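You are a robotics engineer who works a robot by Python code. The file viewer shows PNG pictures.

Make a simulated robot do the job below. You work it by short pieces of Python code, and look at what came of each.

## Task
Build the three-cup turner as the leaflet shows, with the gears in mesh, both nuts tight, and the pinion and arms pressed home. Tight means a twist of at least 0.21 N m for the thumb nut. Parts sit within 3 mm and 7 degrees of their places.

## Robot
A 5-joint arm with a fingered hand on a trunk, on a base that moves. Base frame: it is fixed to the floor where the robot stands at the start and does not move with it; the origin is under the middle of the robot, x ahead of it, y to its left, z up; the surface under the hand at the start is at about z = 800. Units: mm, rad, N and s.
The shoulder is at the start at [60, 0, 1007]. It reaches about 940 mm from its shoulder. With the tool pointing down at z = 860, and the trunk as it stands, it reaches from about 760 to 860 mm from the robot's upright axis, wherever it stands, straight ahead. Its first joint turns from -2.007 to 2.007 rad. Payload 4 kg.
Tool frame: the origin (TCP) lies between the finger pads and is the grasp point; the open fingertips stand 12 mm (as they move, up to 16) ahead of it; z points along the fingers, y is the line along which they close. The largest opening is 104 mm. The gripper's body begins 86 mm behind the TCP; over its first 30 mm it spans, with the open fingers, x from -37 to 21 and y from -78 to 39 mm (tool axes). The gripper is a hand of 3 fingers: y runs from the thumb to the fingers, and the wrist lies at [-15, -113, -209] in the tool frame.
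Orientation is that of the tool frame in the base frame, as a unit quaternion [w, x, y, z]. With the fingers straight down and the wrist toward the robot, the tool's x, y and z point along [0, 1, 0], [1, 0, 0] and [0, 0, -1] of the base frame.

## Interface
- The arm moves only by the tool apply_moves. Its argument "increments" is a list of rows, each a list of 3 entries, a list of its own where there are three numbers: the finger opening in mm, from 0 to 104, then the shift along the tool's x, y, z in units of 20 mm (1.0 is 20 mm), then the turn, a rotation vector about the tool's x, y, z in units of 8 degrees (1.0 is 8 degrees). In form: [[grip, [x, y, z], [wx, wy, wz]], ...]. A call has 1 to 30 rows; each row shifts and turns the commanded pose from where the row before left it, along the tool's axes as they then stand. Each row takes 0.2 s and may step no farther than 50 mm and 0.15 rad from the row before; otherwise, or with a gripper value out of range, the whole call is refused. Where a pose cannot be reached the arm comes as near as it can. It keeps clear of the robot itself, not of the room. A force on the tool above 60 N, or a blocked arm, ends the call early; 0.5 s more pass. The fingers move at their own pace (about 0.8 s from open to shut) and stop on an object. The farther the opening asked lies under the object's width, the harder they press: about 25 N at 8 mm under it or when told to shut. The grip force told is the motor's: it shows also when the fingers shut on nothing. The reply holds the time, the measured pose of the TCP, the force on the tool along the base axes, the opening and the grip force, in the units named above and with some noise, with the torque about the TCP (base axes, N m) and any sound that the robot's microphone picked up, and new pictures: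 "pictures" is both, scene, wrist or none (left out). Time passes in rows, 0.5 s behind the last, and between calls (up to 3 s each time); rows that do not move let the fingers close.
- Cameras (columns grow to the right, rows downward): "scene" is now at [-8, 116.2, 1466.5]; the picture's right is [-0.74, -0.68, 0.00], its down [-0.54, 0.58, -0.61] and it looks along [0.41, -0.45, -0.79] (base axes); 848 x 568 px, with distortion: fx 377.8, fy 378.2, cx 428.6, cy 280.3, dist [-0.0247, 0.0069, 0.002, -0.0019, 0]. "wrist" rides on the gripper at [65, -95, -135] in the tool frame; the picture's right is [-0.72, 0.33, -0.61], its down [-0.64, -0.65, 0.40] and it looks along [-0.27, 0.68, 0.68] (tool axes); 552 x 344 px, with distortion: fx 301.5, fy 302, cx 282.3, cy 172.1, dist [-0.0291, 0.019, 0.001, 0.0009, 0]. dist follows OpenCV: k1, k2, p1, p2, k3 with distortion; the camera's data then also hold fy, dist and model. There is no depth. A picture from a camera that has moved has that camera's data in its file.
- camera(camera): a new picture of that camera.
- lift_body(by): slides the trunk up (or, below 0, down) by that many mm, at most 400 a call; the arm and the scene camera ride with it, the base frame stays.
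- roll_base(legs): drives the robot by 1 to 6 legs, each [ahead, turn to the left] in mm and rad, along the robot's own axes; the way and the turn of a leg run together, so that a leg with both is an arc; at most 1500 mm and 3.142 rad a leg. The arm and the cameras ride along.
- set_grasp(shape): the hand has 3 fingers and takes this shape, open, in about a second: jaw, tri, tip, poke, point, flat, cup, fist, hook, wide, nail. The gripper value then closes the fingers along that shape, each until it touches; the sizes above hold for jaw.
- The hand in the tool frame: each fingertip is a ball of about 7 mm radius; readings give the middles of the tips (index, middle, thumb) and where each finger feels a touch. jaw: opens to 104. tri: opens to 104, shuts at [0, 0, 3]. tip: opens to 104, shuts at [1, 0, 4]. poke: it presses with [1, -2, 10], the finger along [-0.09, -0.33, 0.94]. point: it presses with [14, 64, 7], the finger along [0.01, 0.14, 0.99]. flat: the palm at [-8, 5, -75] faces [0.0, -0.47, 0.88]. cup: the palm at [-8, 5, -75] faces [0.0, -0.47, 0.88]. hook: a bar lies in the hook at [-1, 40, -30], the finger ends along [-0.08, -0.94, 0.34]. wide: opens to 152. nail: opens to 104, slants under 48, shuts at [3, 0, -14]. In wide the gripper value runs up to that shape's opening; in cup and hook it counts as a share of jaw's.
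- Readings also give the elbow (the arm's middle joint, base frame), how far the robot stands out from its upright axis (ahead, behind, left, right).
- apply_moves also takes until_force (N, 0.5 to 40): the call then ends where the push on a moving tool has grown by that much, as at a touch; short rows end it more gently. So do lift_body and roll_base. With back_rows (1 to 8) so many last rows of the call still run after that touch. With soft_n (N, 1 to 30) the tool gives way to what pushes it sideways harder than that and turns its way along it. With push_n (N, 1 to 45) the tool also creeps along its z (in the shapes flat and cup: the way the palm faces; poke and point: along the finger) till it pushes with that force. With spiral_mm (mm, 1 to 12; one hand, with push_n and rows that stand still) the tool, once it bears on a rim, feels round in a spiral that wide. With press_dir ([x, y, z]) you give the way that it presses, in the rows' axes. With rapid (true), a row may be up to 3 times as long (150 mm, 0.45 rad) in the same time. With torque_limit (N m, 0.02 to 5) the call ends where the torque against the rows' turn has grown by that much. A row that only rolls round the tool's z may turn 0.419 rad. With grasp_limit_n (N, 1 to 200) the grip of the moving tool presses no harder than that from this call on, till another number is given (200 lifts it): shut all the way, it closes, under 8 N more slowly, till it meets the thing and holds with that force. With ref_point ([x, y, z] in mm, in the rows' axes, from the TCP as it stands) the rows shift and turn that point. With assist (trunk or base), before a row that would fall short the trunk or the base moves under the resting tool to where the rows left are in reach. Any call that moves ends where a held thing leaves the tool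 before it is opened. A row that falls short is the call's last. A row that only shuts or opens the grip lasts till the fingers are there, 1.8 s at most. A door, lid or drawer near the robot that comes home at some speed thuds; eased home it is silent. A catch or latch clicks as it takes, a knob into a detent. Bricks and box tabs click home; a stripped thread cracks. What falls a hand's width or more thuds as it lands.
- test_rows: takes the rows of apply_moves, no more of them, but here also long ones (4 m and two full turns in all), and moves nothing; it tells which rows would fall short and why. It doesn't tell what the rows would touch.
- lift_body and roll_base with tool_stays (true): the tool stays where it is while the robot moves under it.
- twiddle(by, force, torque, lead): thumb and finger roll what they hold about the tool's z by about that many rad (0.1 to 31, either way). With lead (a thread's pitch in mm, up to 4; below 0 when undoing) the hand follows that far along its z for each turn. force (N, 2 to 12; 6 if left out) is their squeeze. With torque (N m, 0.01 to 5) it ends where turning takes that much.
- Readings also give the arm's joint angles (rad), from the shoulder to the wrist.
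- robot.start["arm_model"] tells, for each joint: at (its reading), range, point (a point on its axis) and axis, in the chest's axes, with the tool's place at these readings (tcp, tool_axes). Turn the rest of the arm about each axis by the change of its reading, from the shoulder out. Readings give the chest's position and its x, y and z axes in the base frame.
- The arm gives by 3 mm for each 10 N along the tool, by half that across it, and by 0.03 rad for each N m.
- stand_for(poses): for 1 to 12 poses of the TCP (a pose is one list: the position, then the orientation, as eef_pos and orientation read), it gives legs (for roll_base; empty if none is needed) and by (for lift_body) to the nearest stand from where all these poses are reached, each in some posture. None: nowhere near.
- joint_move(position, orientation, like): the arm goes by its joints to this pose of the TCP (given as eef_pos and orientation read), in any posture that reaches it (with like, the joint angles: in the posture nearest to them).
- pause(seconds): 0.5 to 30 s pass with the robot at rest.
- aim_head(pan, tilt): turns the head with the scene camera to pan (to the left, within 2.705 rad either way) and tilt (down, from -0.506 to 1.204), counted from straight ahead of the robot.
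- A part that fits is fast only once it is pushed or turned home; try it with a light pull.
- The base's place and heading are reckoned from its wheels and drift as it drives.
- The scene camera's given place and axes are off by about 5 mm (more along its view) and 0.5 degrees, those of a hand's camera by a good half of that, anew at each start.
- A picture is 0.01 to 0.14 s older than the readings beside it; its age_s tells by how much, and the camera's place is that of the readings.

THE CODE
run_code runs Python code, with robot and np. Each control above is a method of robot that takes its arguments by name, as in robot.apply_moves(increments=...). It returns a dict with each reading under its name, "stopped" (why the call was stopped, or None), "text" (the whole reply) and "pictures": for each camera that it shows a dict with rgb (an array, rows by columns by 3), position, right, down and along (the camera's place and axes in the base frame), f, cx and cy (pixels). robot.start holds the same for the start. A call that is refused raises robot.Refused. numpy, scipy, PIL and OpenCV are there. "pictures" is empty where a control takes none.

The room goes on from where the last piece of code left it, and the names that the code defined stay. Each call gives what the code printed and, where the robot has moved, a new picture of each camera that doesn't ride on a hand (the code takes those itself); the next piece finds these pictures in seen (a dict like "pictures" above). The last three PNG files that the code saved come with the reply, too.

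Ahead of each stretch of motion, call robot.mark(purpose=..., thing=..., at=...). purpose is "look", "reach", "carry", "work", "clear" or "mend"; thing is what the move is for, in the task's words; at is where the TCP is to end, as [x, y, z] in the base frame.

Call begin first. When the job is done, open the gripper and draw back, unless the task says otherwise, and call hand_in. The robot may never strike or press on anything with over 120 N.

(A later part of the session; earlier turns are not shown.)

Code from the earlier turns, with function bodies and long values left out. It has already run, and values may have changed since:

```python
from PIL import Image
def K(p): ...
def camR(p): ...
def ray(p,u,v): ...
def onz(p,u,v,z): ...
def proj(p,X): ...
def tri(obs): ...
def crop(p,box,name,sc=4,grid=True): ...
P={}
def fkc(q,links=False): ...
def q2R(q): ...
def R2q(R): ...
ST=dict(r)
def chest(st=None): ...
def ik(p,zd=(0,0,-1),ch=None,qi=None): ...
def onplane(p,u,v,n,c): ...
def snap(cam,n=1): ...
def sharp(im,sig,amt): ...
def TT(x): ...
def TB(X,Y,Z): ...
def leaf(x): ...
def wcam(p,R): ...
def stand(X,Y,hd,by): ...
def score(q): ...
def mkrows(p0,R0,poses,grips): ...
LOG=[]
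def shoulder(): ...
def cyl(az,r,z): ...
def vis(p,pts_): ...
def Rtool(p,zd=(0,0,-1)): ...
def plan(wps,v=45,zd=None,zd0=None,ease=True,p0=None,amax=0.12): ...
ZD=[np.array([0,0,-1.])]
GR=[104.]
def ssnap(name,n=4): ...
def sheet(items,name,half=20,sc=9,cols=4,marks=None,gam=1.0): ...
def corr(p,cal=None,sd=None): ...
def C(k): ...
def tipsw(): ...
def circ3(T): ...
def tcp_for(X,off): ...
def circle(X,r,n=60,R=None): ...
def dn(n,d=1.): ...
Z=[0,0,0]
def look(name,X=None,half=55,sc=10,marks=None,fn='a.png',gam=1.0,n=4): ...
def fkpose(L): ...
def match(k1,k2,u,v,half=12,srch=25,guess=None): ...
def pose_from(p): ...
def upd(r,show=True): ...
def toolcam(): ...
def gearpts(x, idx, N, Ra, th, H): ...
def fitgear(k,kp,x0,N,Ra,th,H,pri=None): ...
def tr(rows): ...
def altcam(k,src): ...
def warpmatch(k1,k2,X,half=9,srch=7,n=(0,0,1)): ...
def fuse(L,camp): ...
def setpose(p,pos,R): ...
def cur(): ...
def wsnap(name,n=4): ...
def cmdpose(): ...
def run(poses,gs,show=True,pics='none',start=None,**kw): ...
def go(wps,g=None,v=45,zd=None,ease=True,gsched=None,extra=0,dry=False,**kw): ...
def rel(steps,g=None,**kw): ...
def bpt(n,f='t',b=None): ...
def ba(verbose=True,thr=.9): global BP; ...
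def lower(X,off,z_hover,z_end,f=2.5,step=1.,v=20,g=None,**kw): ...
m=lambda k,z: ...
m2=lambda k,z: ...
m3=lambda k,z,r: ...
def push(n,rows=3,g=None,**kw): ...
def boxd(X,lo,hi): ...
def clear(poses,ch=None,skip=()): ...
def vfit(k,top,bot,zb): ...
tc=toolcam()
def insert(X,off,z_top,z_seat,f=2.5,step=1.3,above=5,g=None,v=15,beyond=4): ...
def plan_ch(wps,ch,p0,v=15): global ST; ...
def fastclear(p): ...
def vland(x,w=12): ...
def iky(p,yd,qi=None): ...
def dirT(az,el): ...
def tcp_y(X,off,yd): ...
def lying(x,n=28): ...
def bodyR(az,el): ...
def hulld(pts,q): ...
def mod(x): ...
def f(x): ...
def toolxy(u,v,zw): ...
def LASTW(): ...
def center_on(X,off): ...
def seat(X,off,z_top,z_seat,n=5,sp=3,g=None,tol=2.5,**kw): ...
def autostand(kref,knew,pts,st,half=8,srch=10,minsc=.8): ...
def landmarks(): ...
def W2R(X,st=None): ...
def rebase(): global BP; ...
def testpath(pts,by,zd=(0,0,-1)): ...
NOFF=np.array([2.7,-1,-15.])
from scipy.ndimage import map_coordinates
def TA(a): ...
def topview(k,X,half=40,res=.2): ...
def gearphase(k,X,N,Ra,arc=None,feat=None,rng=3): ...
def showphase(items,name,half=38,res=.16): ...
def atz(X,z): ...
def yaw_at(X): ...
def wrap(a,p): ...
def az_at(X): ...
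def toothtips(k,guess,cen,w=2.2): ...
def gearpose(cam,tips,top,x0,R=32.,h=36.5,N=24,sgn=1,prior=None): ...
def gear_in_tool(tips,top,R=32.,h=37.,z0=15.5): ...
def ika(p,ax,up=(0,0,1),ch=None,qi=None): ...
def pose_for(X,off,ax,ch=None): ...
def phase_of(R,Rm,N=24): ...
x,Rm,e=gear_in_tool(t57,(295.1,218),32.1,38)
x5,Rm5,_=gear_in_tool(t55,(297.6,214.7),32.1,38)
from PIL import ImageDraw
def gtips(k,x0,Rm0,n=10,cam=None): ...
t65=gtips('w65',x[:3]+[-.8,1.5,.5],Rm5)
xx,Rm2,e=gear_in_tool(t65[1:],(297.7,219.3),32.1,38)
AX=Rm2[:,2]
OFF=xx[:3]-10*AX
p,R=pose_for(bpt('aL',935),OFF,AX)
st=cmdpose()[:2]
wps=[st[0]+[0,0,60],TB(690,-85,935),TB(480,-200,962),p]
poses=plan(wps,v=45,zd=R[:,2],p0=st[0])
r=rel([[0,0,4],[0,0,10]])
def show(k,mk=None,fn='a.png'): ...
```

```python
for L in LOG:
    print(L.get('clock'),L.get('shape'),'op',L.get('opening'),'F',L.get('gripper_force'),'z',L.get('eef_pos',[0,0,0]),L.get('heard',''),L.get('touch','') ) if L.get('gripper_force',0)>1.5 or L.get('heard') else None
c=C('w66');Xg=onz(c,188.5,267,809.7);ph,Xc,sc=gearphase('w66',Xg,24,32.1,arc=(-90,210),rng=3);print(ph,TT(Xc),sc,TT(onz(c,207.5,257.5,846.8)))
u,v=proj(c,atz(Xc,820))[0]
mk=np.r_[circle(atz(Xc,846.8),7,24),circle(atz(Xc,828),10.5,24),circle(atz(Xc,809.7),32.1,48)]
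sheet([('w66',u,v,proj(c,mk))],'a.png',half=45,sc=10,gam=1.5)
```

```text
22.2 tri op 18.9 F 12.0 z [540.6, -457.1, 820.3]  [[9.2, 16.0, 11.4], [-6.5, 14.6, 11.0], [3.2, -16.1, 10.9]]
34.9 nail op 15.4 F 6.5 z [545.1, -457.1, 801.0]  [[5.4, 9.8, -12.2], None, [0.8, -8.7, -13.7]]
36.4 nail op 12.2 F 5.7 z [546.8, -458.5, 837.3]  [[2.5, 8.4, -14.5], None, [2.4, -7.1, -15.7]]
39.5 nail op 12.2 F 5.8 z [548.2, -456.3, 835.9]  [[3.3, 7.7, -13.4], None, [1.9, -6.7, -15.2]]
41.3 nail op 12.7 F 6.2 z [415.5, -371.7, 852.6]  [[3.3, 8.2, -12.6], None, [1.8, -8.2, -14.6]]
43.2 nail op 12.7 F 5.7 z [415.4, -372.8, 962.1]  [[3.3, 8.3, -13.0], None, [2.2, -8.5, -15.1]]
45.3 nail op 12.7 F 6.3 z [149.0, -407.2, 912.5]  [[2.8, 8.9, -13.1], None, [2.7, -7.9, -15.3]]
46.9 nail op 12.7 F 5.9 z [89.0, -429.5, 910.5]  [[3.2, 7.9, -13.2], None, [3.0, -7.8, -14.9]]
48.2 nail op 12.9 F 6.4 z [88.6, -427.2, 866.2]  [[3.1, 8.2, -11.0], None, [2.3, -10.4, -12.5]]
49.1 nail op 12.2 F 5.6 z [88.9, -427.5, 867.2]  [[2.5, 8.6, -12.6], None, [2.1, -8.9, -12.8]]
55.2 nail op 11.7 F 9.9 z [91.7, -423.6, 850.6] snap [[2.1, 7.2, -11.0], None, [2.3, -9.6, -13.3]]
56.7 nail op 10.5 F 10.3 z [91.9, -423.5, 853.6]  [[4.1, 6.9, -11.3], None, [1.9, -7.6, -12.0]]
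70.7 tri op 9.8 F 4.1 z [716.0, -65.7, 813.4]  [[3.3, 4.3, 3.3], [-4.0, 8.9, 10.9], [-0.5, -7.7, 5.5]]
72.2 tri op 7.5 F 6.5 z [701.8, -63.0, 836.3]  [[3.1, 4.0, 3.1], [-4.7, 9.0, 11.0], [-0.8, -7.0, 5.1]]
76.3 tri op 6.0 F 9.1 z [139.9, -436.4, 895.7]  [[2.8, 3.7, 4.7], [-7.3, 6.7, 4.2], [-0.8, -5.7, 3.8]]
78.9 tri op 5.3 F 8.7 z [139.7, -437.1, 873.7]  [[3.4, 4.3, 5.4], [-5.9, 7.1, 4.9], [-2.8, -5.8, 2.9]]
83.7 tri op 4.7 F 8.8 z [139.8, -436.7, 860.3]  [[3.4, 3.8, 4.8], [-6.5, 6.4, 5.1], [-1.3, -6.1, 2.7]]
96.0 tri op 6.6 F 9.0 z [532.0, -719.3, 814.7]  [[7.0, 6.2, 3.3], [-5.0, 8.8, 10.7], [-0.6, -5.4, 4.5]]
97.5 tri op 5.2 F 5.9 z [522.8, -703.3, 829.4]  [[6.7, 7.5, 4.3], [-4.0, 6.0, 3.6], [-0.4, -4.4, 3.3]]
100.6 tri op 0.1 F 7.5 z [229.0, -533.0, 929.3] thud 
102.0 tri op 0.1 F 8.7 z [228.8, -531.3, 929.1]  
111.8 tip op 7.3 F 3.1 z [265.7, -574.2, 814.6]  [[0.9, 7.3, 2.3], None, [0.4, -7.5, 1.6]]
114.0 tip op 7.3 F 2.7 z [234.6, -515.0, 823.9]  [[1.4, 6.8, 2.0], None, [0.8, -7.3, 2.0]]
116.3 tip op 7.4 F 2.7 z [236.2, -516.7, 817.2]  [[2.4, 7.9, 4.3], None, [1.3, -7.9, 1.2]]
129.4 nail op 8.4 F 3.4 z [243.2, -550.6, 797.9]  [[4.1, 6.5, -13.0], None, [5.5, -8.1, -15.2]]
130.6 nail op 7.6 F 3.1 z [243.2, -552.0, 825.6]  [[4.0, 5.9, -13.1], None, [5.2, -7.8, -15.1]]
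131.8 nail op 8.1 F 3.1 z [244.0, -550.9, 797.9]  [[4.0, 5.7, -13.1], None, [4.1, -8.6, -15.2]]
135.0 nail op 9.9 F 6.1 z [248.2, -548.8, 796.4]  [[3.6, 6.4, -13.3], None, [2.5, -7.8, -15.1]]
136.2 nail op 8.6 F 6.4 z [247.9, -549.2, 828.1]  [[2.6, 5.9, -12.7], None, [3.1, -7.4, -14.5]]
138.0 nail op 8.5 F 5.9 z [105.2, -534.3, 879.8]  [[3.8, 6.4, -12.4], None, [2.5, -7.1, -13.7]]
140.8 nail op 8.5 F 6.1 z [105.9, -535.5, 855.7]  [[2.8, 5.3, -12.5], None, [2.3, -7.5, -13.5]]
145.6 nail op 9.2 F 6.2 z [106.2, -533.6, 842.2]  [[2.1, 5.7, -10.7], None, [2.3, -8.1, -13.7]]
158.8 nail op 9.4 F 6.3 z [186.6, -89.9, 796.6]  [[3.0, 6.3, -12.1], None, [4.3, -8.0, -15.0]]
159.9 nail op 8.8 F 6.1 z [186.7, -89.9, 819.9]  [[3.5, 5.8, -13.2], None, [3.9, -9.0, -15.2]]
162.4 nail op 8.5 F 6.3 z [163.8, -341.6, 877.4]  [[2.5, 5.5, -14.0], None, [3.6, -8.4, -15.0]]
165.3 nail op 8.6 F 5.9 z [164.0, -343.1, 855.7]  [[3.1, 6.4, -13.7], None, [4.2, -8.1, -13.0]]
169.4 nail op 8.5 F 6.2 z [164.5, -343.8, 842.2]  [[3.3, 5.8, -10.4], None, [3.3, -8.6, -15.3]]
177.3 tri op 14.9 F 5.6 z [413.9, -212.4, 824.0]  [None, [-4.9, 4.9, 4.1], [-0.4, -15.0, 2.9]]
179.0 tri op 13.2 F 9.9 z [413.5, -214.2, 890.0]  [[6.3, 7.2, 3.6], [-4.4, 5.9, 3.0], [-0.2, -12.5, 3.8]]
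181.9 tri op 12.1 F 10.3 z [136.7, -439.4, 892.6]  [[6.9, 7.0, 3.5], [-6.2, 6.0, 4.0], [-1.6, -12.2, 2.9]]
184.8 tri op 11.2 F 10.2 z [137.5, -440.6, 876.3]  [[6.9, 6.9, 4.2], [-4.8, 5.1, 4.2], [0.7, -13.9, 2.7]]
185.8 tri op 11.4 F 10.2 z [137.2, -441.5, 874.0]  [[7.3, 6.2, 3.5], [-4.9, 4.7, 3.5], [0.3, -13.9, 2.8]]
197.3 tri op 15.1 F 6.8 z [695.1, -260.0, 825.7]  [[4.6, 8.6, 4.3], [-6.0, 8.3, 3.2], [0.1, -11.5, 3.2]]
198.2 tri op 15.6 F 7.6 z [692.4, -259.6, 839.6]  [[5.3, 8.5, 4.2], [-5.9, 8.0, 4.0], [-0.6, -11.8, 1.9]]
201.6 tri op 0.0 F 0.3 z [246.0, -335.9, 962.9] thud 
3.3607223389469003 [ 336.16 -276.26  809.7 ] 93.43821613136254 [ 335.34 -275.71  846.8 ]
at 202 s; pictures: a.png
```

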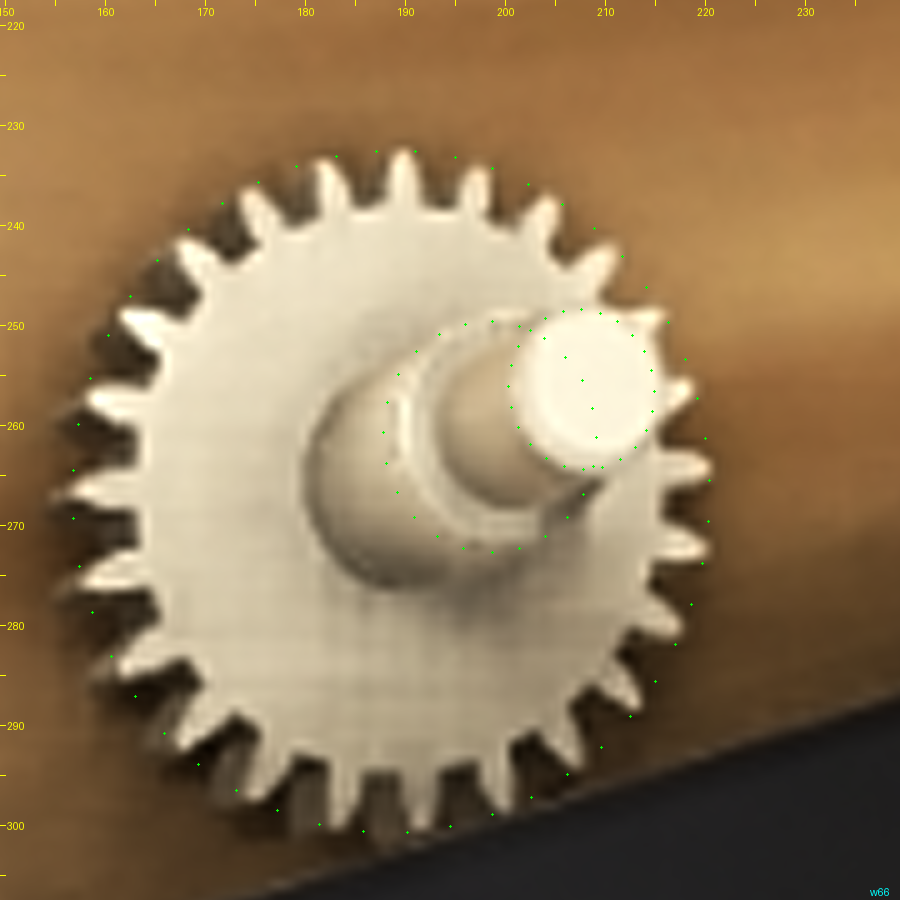

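```python
G2=TB(335.9,-276,838);t_=tcp_for(G2,NOFF);print(TT(t_))
robot.mark(purpose='mend',thing='cup gear',at=t_.tolist())
r=robot.set_grasp(shape='nail');upd(r);GR[0]=104;ZD[0]=np.array([0,0,-1.])
r=go([atz(t_,958)],v=6,gsched=lambda i,n,p:max(27,85-18*i),extra=1)
r=robot.lift_body(by=-102);upd(r);print(TT(cur()[0]),chest()[0])
wsnap('w67');c=C('w67');ph,Xc,sc=gearphase('w67',atz(G2,809.7),24,32.1,arc=(-60,120),rng=3);print(ph,TT(Xc),sc)
u,v=proj(c,atz(G2,835))[0]
mk=np.r_[circle(atz(G2,846.8),7,24),circle(atz(G2,828),10.5,24),circle(atz(G2,809.7),32.1,48),tipsw()]
sheet([('w67',u+15,v,proj(c,mk))],'a.png',half=85,sc=6,gam=1.2)
```

```text
[ 334.59 -278.56  823.  ]
clock: 202.5 | eef_pos: [244.7, -338.5, 962.6] | contact_force: [0.6, -0.3, -0.8] | ft_torque: [0.01, 0.0, 0.02] | opening: 93.4 | gripper_force: 0.0 | fingertips: [[0.6, 52.0, 4.0], [-9.9, -5.0, -44.2], [0.3, -55.1, 2.4]] | joint angles: [-0.234, 0.846, 0.0, 2.316, 0.0, -0.684, 0.009]
clock: 204.7 | eef_pos: [245.3, -358.9, 958.6] | contact_force: [0.9, 0.4, 0.0] | ft_torque: [-0.02, 0.01, 0.03] | opening: 28.3 | gripper_force: 0.1 | fingertips: [[2.9, 19.7, -13.7], [-8.9, -4.5, -47.3], [2.1, -22.1, -14.8]] | joint angles: [-0.215, 0.864, 0.0, 2.248, 0.0, -0.618, 0.0] | joints allow a turn about the tool's z of: [0.0, 0.0]
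  at [ 334.98 -278.58  957.83] moved [  7.05 -19.12  -4.55] vs cmd [ 0.39 -0.02 -0.17] rot err [-0.13 -0.03  0.05] 
clock: 206.5 | eef_pos: [246.5, -360.1, 856.5] | contact_force: [0.9, 0.6, -0.4] | ft_torque: [0.0, -0.01, 0.01] | opening: 27.1 | gripper_force: 0.1 | fingertips: [[1.7, 20.9, -14.3], [-8.9, -4.5, -47.3], [1.4, -22.0, -13.2]] | joint angles: [-0.215, 0.873, 0.0, 2.244, 0.0, -0.621, -0.002]
[ 334.7  -278.66  855.44] [  15.7   88.1 1228.3]
3.07670959707532 [ 336.05 -274.2   809.7 ] 99.24720660588518
at 206 s; pictures: scene, a.png
```

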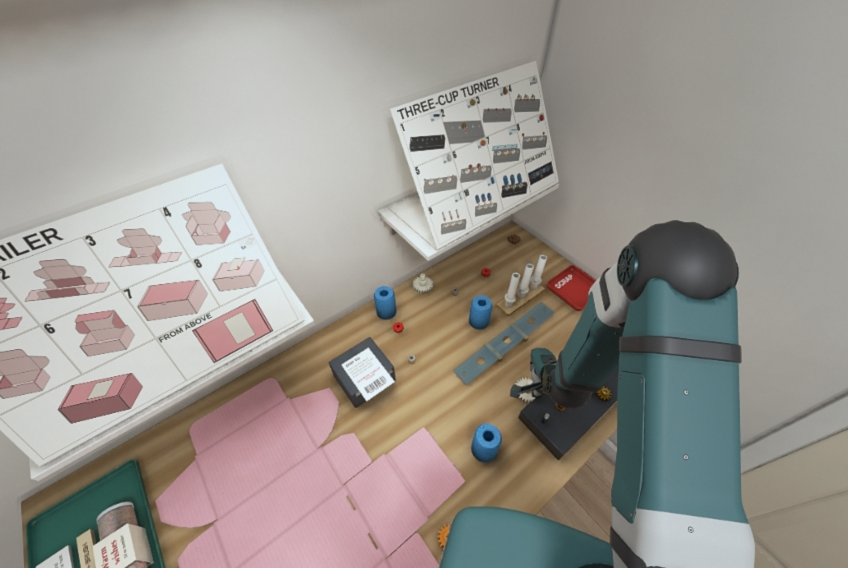

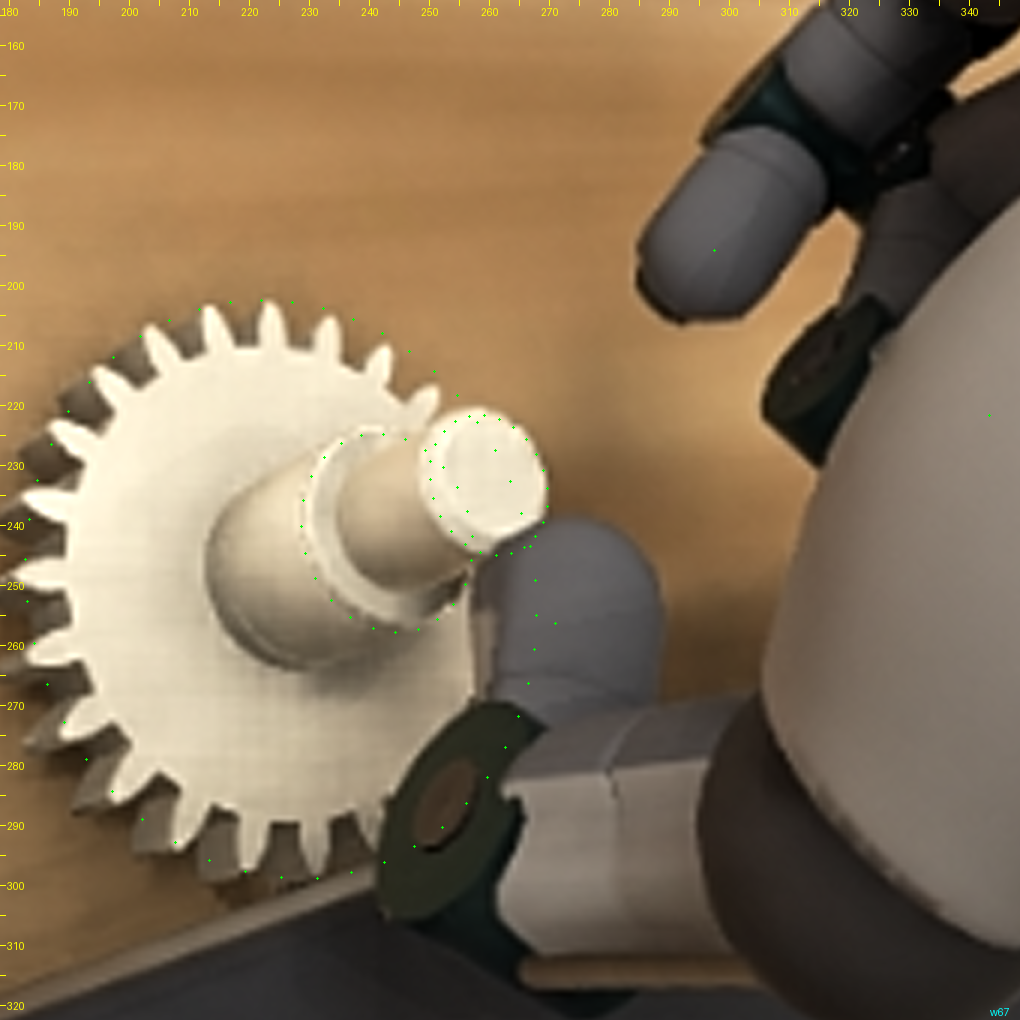

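```python
for xx_ in (8,11,14): print(xx_,onplane(tc,253,286.5,np.array([1.,0,0]),xx_),onplane(tc,243,304,np.array([1.,0,0]),xx_),onplane(tc,264,270,np.array([1.,0,0]),xx_))
print('edge',TT(onz(c,180,320,845)),TT(onz(c,238,298,845)))
print('stub',TT(onz(c,259,232.7,846.8)))
p,R=cur()
for pt in ([0,-42,-24],[9,-42,-24],[-9,-42,-24]): print(TT(p+R@pt))
show('w67')
```

```text
8 [  8.   -43.55 -21.33] [  8.   -51.14 -19.28] [  8.   -36.26 -24.76]
11 [ 11.   -46.29 -27.4 ] [ 11.   -53.47 -25.46] [ 11.   -39.4  -30.64]
14 [ 14.   -49.04 -33.47] [ 14.   -55.81 -31.64] [ 14.   -42.53 -36.53]
edge [ 306.76 -220.67  845.  ] [ 306.51 -251.81  845.  ]
stub [ 336.41 -275.22  846.8 ]
[ 306.17 -247.82  879.42]
[ 312.77 -241.7   879.41]
[ 299.57 -253.93  879.43]
at 206 s; pictures: a.png
```

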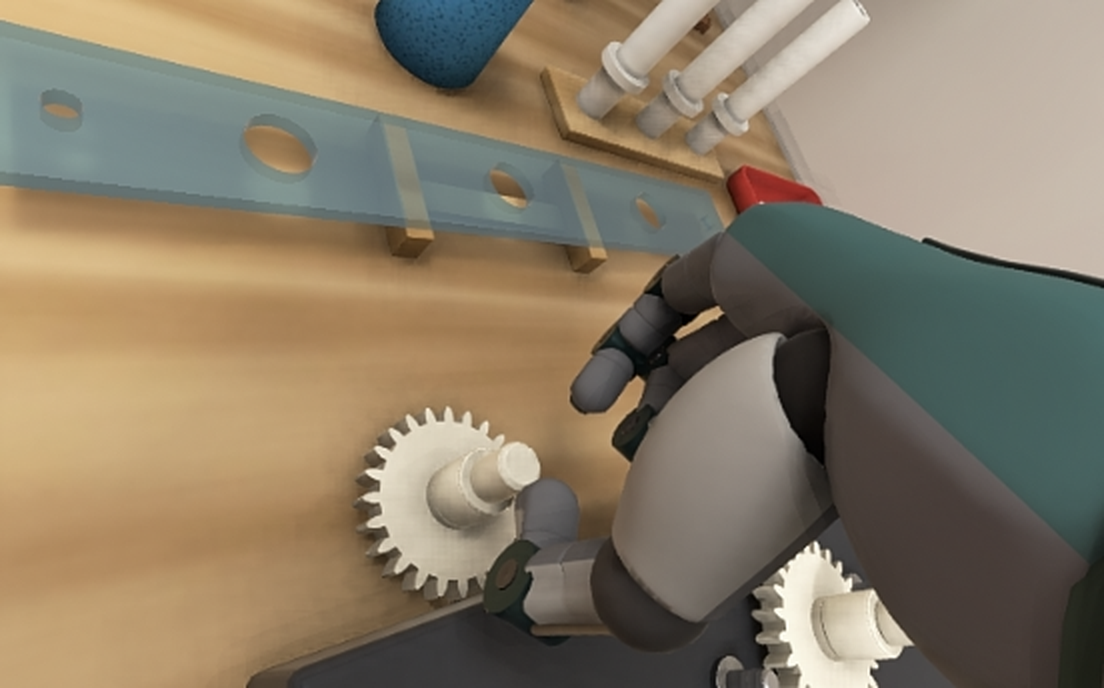

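```python
def axt(deg): return np.array([0,np.sin(np.radians(deg)),-np.cos(np.radians(deg))])   # world up in the tool frame; +deg = fingers point outward
G2=TB(336.2,-275,839)
p1,R1=pose_for(G2,[2.7,-1.3,-15],axt(-15));print(TT(p1),TT(R1[:,2]),[TT(p1+R1@a) for a in ([-9,-44.5,-24],[2,21,-14],[2,-22,-14])])
st=cmdpose()[:2];pa,Ra_=pose_for(G2+[0,0,14],[2.7,-1.3,-15],axt(-15))
print(ik(p1,R1[:,2])[0])
r=go([pa],v=7,zd=R1[:,2],g=26)
r=rel([[0,0,-5],[0,0,-5],[0,0,-3],[0,0,-1],Z],until_force=3)
wsnap('w68');c=C('w68');ph,Xc,sc=gearphase('w68',atz(G2,809.7),24,32.1,arc=(-60,120),rng=3);print(ph,TT(Xc),sc)
u,v=proj(c,atz(G2,835))[0]
mk=np.r_[circle(atz(G2,846.8),7,24),circle(atz(G2,828),10.5,24),circle(atz(G2,809.7),32.1,48),tipsw()]
sheet([('w68',u,v+15,proj(c,mk))],'a.png',half=85,sc=6,gam=1.2);p,R=cur();print(R.T@(atz(Xc,839)-p),[TT(t) for t in tipsw()])
```

```text
[ 332.43 -274.92  824.17] [-0.18  0.19 -0.97] [array([ 300.8 , -254.12,  858.87]), array([ 350.18, -291.06,  832.26]), array([ 321.9 , -260.64,  843.39])]
[-0.22  0.93  2.06 -0.23 -0.  ]
clock: 207.7 | eef_pos: [243.7, -355.4, 839.0] | contact_force: [0.0, -0.1, 0.0] | ft_torque: [-0.02, 0.0, -0.05] | opening: 26.2 | gripper_force: 0.0 | fingertips: [[1.6, 19.5, -14.4], [-8.9, -4.5, -47.3], [2.1, -20.2, -14.5]] | joint angles: [-0.215, 0.892, 0.0, 2.08, 0.0, -0.216, -0.005] | joints allow a turn about the tool's z of: [0.0, 0.0]
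  at [ 331.55 -275.59  838.32] moved [ -3.16   3.06 -17.12] vs cmd [-0.89 -0.68  0.15] rot err [-0.14 -0.1  -0.08] 
clock: 209.0 | eef_pos: [246.1, -356.2, 824.6] | contact_force: [0.0, 0.5, 1.9] | ft_torque: [0.05, -0.01, 0.01] | opening: 26.2 | gripper_force: 0.0 | fingertips: [[1.6, 19.5, -14.4], [-8.9, -4.5, -47.3], [2.3, -20.6, -14.7]] | touch: [-, -, [-3.3, -42.3, -11.7]] | joint angles: [-0.216, 0.935, 0.0, 2.059, 0.0, -0.237, -0.003] | joints allow a turn about the tool's z of: [0.0, 0.0]
  at [ 332.57 -275.59  823.86] moved [  1.03   0.   -14.46] vs cmd [-0.04 -0.68 -0.38] rot err [-0.13 -0.1  -0.03] 
3.043714912723795 [ 335.83 -275.09  809.7 ] 89.5273836885466
[  2.7   -2.1  -15.11] [array([ 349.12, -290.98,  832.77]), array([ 331.43, -287.31,  870.75]), array([ 323.28, -262.2 ,  843.35])]
at 209 s; pictures: scene, a.png
```

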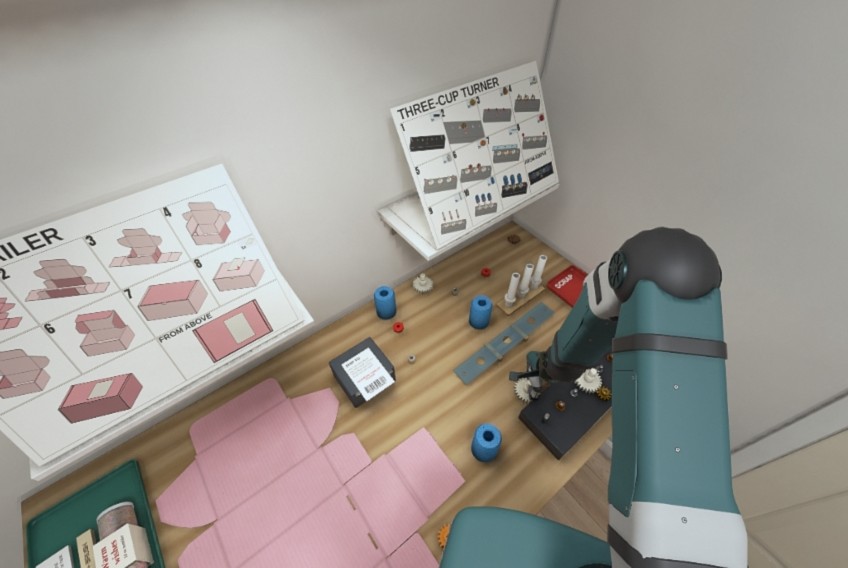

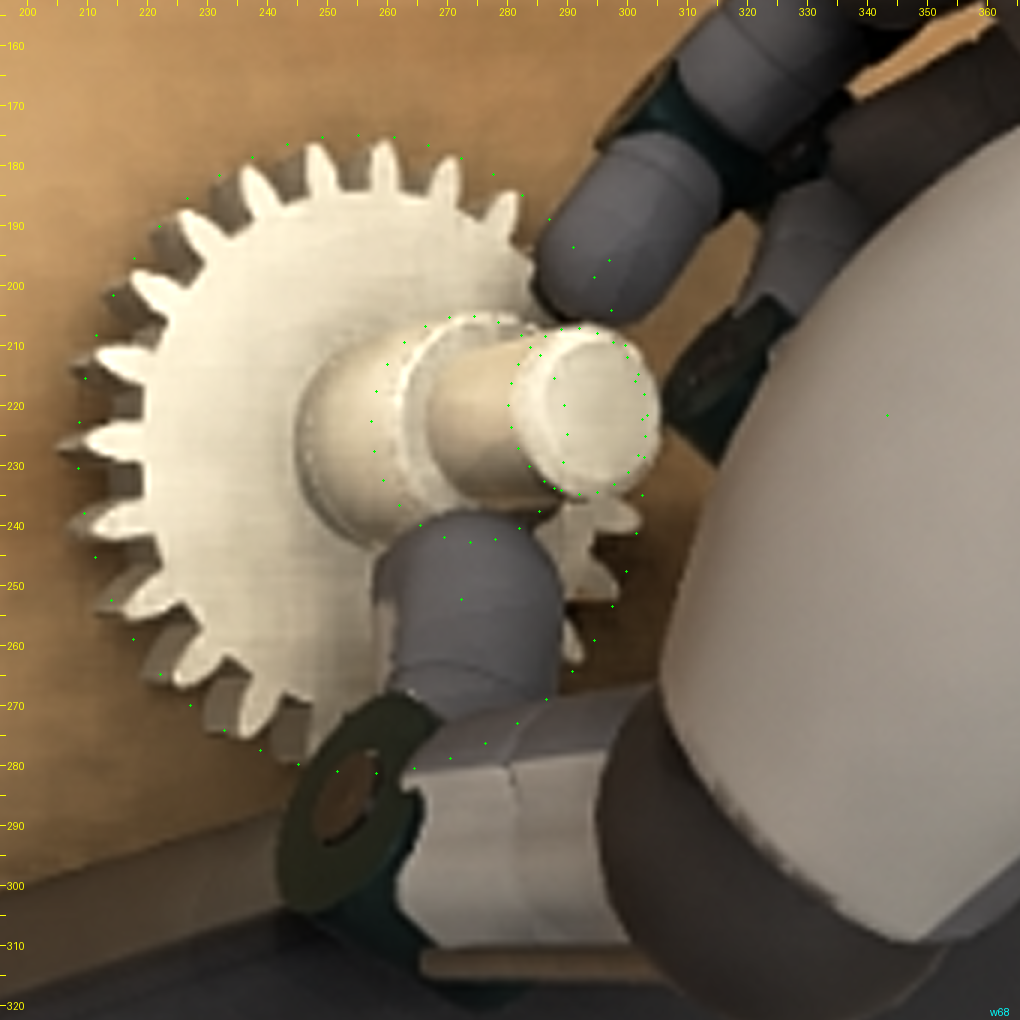

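```python
st=cmdpose()[:2];pz=st[0]+[0,0,.8];ps=[(pz,Rtool(pz,ZD[0]))]*4
r=run(ps,[26,0,0,0],start=st,grasp_limit_n=8);print(ST.get('touch'))
wsnap('w69');sheet([('w69',275,230)],'a.png',half=85,sc=6,gam=1.2)
```

```text
clock: 210.5 | eef_pos: [244.9, -355.0, 824.7] | contact_force: [0.9, 0.2, 1.9] | mean force: [0.55, -0.68, 0.56] | ft_torque: [-0.01, -0.06, 0.04] | opening: 15.7 | gripper_force: 3.6 | fingertips: [[2.9, 14.3, -14.5], [-9.2, -4.8, -52.6], [2.1, -17.5, -14.5]] | touch: [[4.5, 10.6, -7.5], -, [4.8, -11.0, -16.6]] | joint angles: [-0.216, 0.93, 0.0, 2.065, 0.0, -0.243, -0.003] | joints allow a turn about the tool's z of: [0.0, 0.0]
  at [ 332.04 -274.76  824.95] moved [-0.54  0.84  1.08] vs cmd [-0.66  0.17 -0.08] rot err [-0.35 -0.06 -0.05] 
[[4.5, 10.6, -7.5], None, [4.8, -11.0, -16.6]]
at 210 s; pictures: scene, a.png
```

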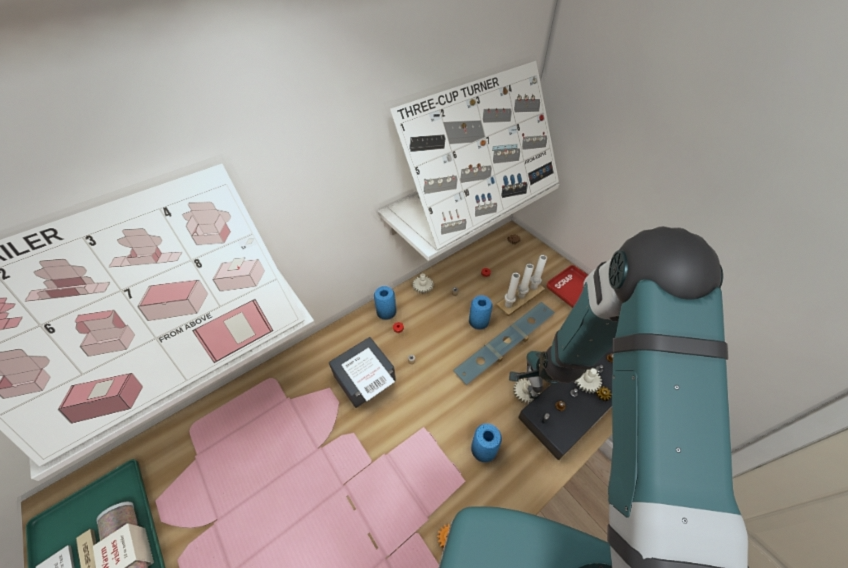

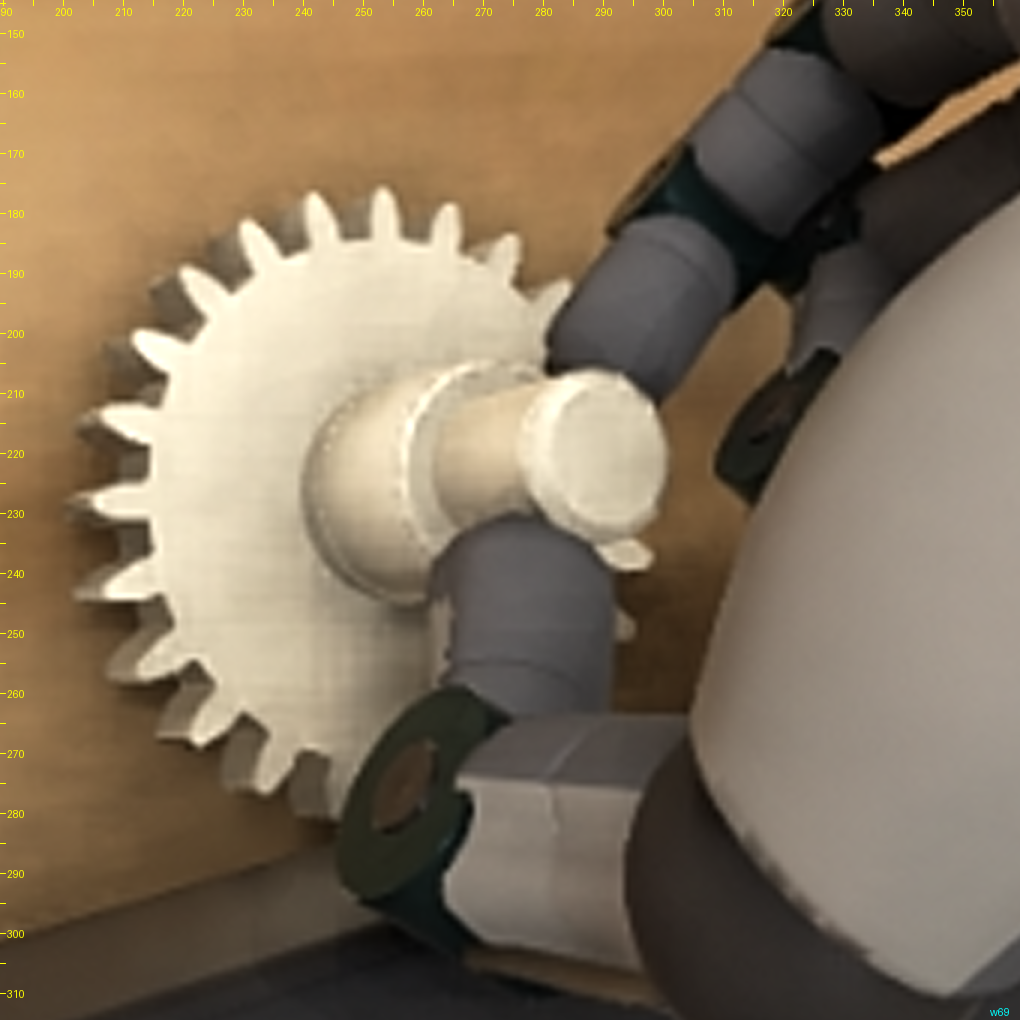

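```python
robot.mark(purpose='mend',thing='cup gear',at=(cur()[0]+TB(15,-4,0)).tolist())
r=rel([TB(2,-.5,0),TB(4,-1,0),TB(5,-1.3,0),TB(4,-1,0),TB(1,-.2,0),Z]);print(ST.get('touch'))
wsnap('w70');sheet([('w70',275,230)],'a.png',half=85,sc=6,gam=1.2)
```

```text
clock: 211.8 | eef_pos: [260.3, -364.7, 824.6] | contact_force: [-1.0, 0.0, 0.6] | ft_torque: [-0.03, -0.03, 0.02] | opening: 14.8 | gripper_force: 3.8 | fingertips: [[3.3, 14.1, -14.3], [-9.2, -4.0, -53.9], [2.1, -17.5, -14.5]] | touch: [[3.9, 9.2, -7.1], -, [3.9, -10.1, -16.2]] | joint angles: [-0.236, 0.942, 0.0, 2.011, 0.0, -0.195, 0.005] | joints allow a turn about the tool's z of: [0.0, 0.0]
  at [ 348.32 -279.49  825.03] moved [16.29 -4.74  0.09] vs cmd [-0.16 -0.4   0.04] rot err [ 0.01 -0.09 -0.05] 
[[3.9, 9.2, -7.1], None, [3.9, -10.1, -16.2]]
at 212 s; pictures: scene, a.png
```

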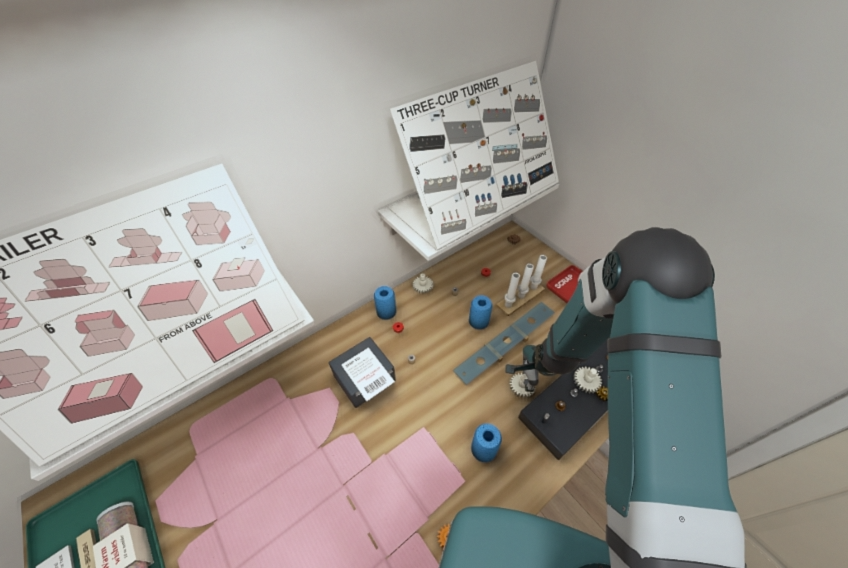

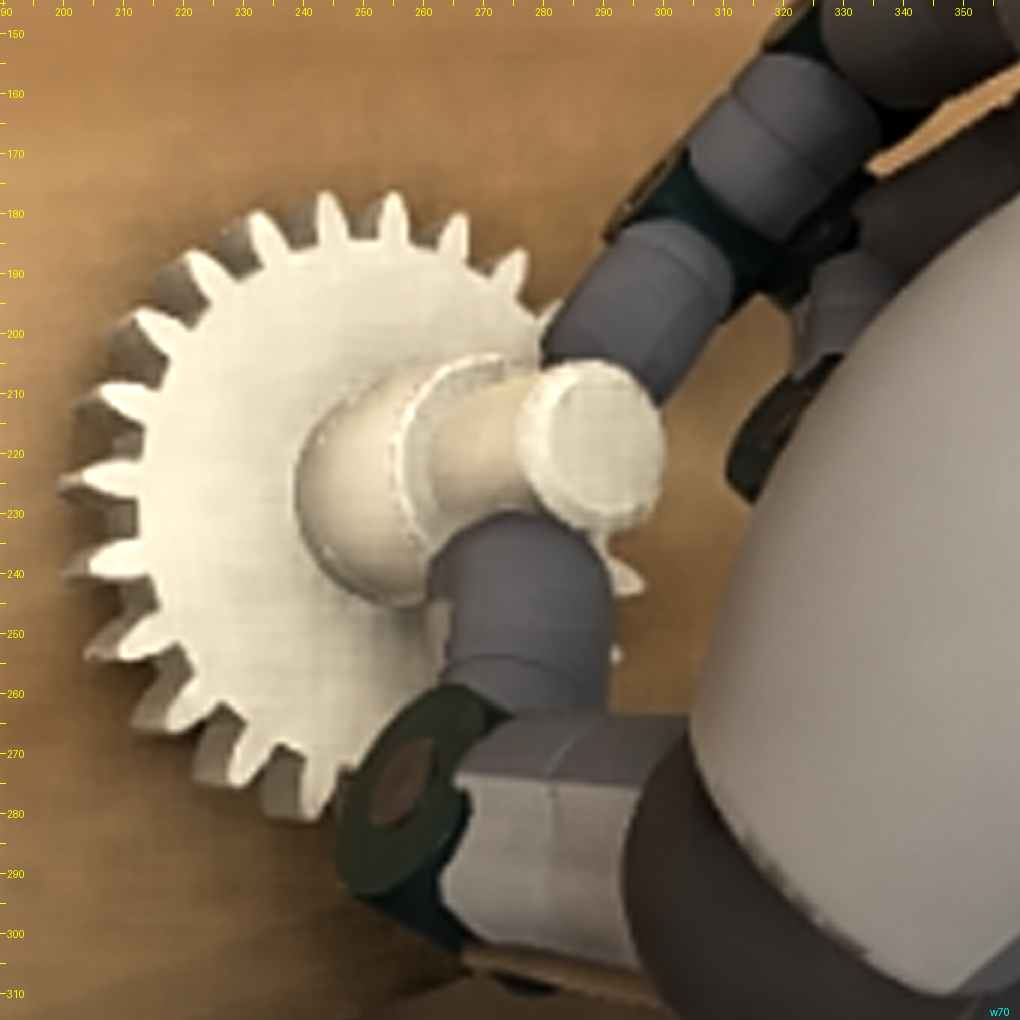

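```python
c=C('w70');Xg=onz(c,254,225,809.7);ph,Xc,sc=gearphase('w70',Xg,24,32.1,arc=(-60,120),rng=3);print(ph,TT(Xc),sc,TT(onz(c,288.3,218.5,846.8)))
G2=atz(.5*(Xc+onz(c,288.3,218.5,846.8)),839.5)
p1,R1=pose_for(G2,[2.7,-1.3,-15],axt(-4));st=cmdpose()[:2]
ps=[st]+plan([p1],v=3,zd=R1[:,2],p0=st[0],amax=.07);ps+=[ps[-1]]
r=run(ps,24,start=st);ZD[0]=R1[:,2];print(ST.get('touch'))
wsnap('w71');c=C('w71');ph,Xc,sc=gearphase('w71',atz(G2,809.7),24,32.1,arc=(-60,120),rng=3);print(ph,TT(Xc),sc)
u,v=proj(c,atz(G2,835))[0]
mk=np.r_[circle(atz(Xc,846.8),7,24),circle(atz(Xc,828),10.5,24),circle(atz(Xc,809.7),32.1,48),tipsw()]
sheet([('w71',u,v+15,proj(c,mk))],'a.png',half=85,sc=6,gam=1.2);p,R=cur();print(R.T@(atz(Xc,839)-p),[TT(t) for t in tipsw()])
```

```text
1.8488322435307023 [ 352.28 -275.47  809.7 ] 88.8843892117881 [ 353.55 -277.67  846.8 ]
clock: 214.0 | eef_pos: [261.8, -363.4, 823.6] | contact_force: [-0.1, -0.2, 0.1] | ft_torque: [-0.01, 0.0, -0.01] | opening: 24.1 | gripper_force: 0.1 | fingertips: [[2.5, 20.5, -12.8], [-8.5, -4.1, -46.9], [1.9, -20.2, -15.0]] | joint angles: [-0.241, 0.96, 0.0, 2.126, 0.0, -0.522, 0.002] | joints allow a turn about the tool's z of: [0.0, 0.0]
  at [ 350.6  -277.91  823.74] moved [ 2.28  1.58 -1.29] vs cmd [-0.56  0.73 -0.71] rot err [-0.11  0.1   0.15] 
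None
0.6451796146274169 [ 353.68 -275.91  809.7 ] 90.69526974469653
[  3.62  -0.33 -15.27] [array([ 367.24, -291.48,  835.12]), array([ 343.82, -283.23,  870.79]), array([ 338.62, -262.87,  840.08])]
at 214 s; pictures: scene, a.png
```

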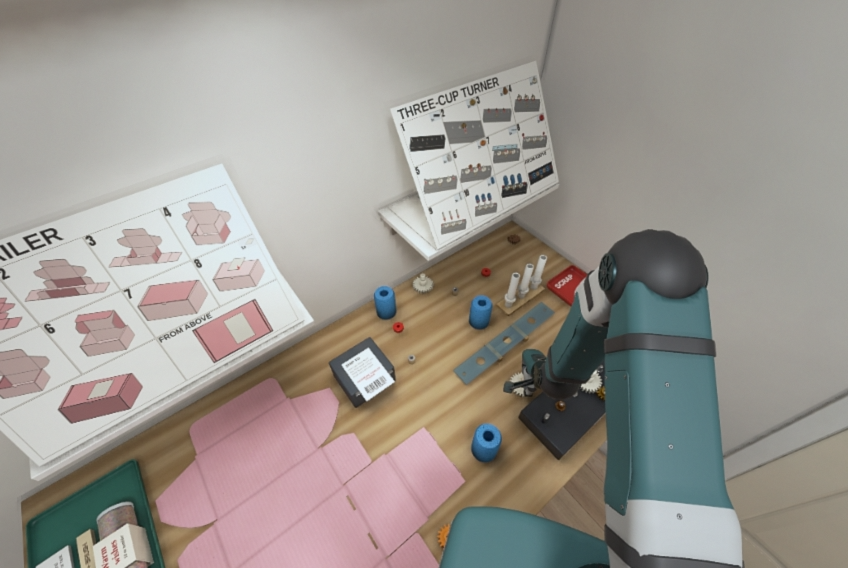

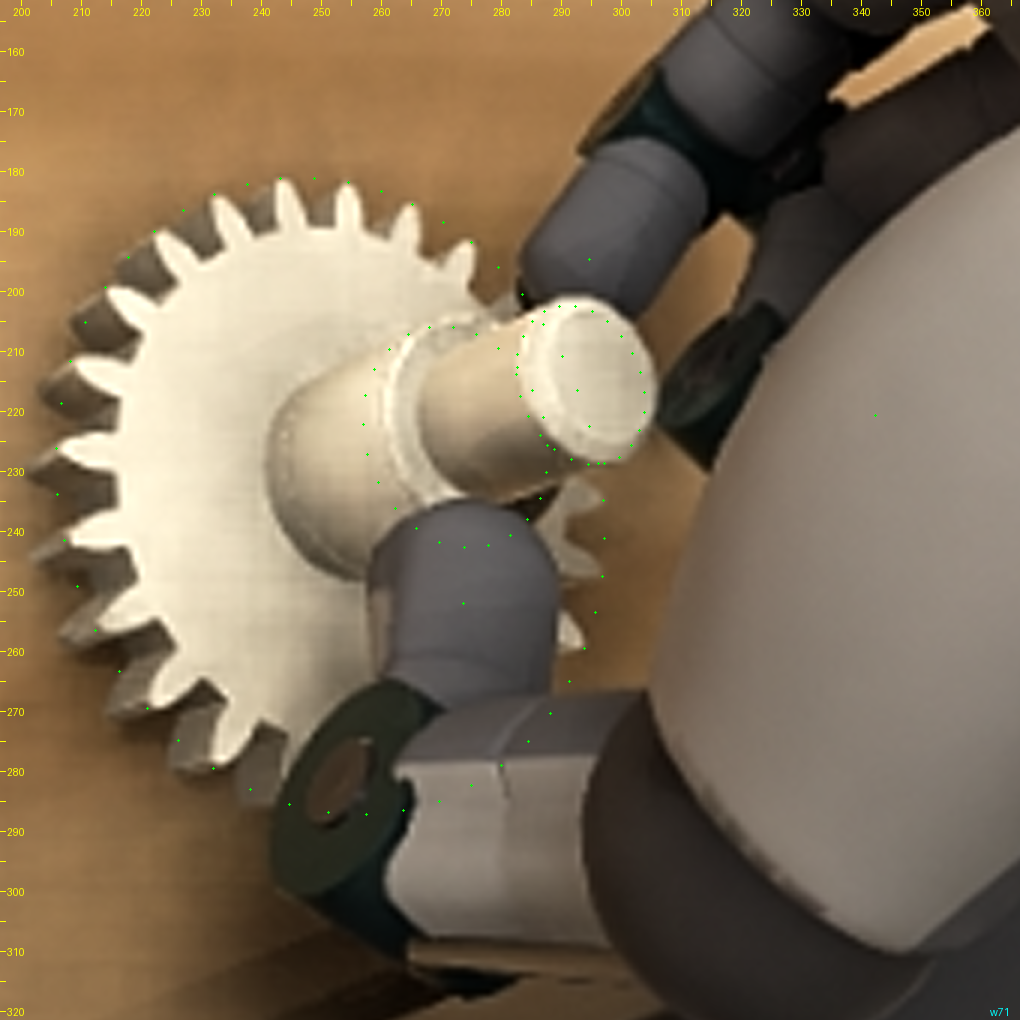

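```python
st=cmdpose()[:2];pz=st[0]+[0,0,1.4];ps=[(pz,Rtool(pz,ZD[0]))]*4
r=run(ps,[24,0,0,0],start=st,grasp_limit_n=8);print(ST.get('touch'))
wsnap('w72');sheet([('w72',275,230)],'a.png',half=85,sc=6,gam=1.2)
```

```text
clock: 215.9 | eef_pos: [262.0, -362.6, 827.4] | contact_force: [0.5, -0.1, 1.1] | mean force: [0.17, -0.04, 1.08] | ft_torque: [0.0, -0.04, 0.01] | opening: 9.5 | gripper_force: 8.0 | fingertips: [[2.7, 11.2, -12.9], [-9.5, -4.2, -55.8], [3.5, -14.4, -15.0]] | touch: [[4.7, 5.7, -9.7], -, [4.4, -8.9, -14.7]] | joint angles: [-0.243, 0.953, 0.0, 2.131, 0.0, -0.52, 0.002] | joints allow a turn about the tool's z of: [0.0, 0.0]
  at [ 351.06 -277.27  826.91] moved [0.46 0.64 3.18] vs cmd [-0.22  1.4   0.83] rot err [-0.14  0.11  0.11] 
[[4.7, 5.7, -9.7], None, [4.4, -8.9, -14.7]]
at 216 s; pictures: scene, a.png
```

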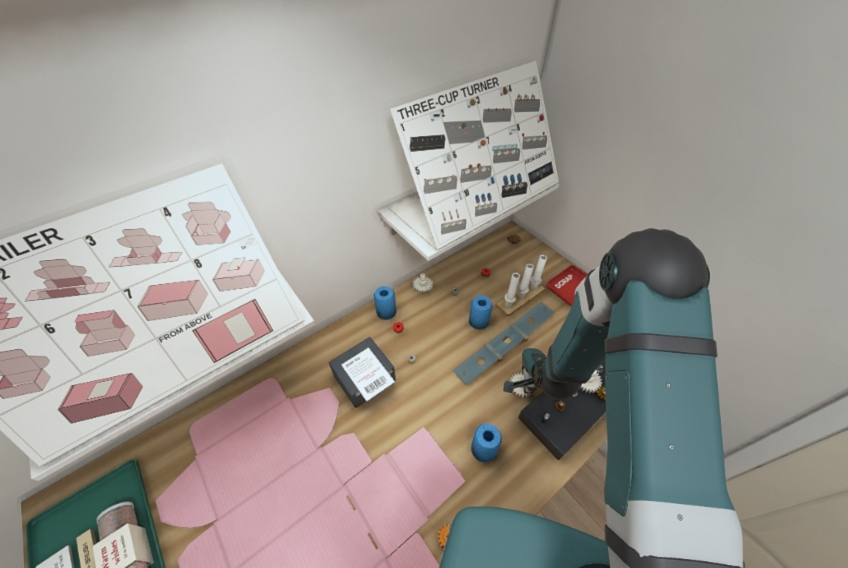

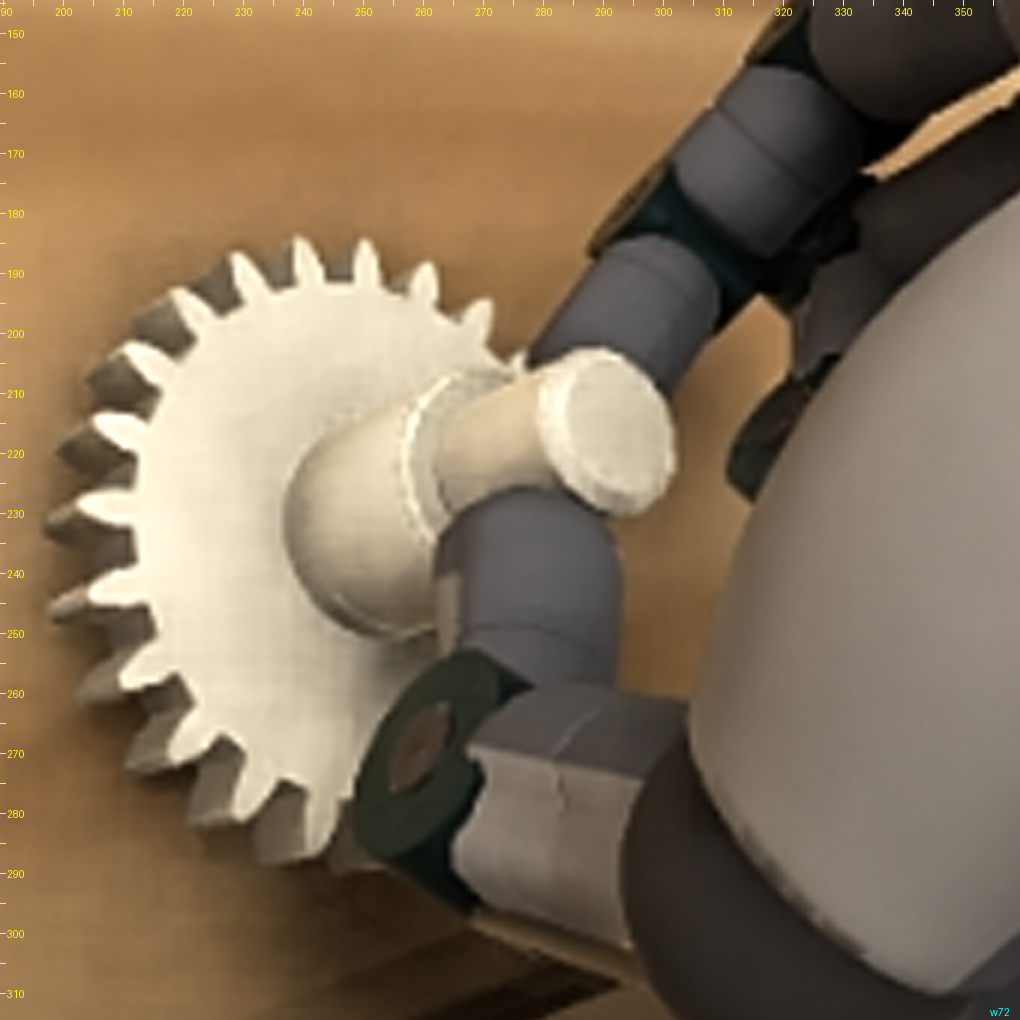

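```python
robot.mark(purpose='carry',thing='cup gear',at=bpt('aL',875).tolist())
r=rel([[0,0,3],[0,0,8],[0,0,14],[0,0,18],[0,0,15],[0,0,8],[0,0,2],Z]);print(ST.get('touch'))
wsnap('w73');sheet([('w73',275,230)],'a.png',half=85,sc=6,gam=1.2);sheet([('w73',291,216),('w72',291,216)],'b.png',half=20,sc=14)
```

```text
clock: 217.6 | eef_pos: [261.7, -362.3, 893.3] | contact_force: [0.1, -0.7, -0.2] | ft_torque: [-0.01, 0.02, 0.02] | opening: 9.3 | gripper_force: 8.6 | fingertips: [[2.7, 11.2, -12.9], [-9.4, -2.7, -58.1], [3.5, -14.4, -15.0]] | touch: [[3.6, 6.4, -11.6], -, [4.1, -8.2, -15.3]] | joint angles: [-0.244, 0.745, 0.0, 2.22, 0.0, -0.401, 0.003] | joints allow a turn about the tool's z of: [0.0, 0.0]
  at [ 351.64 -277.17  893.59] moved [ 0.58  0.11 66.68] vs cmd [ 0.39  1.55 -0.34] rot err [-0.09  0.14  0.06] 
[[3.6, 6.4, -11.6], None, [4.1, -8.2, -15.3]]
at 218 s; pictures: scene, a.png, b.png
```

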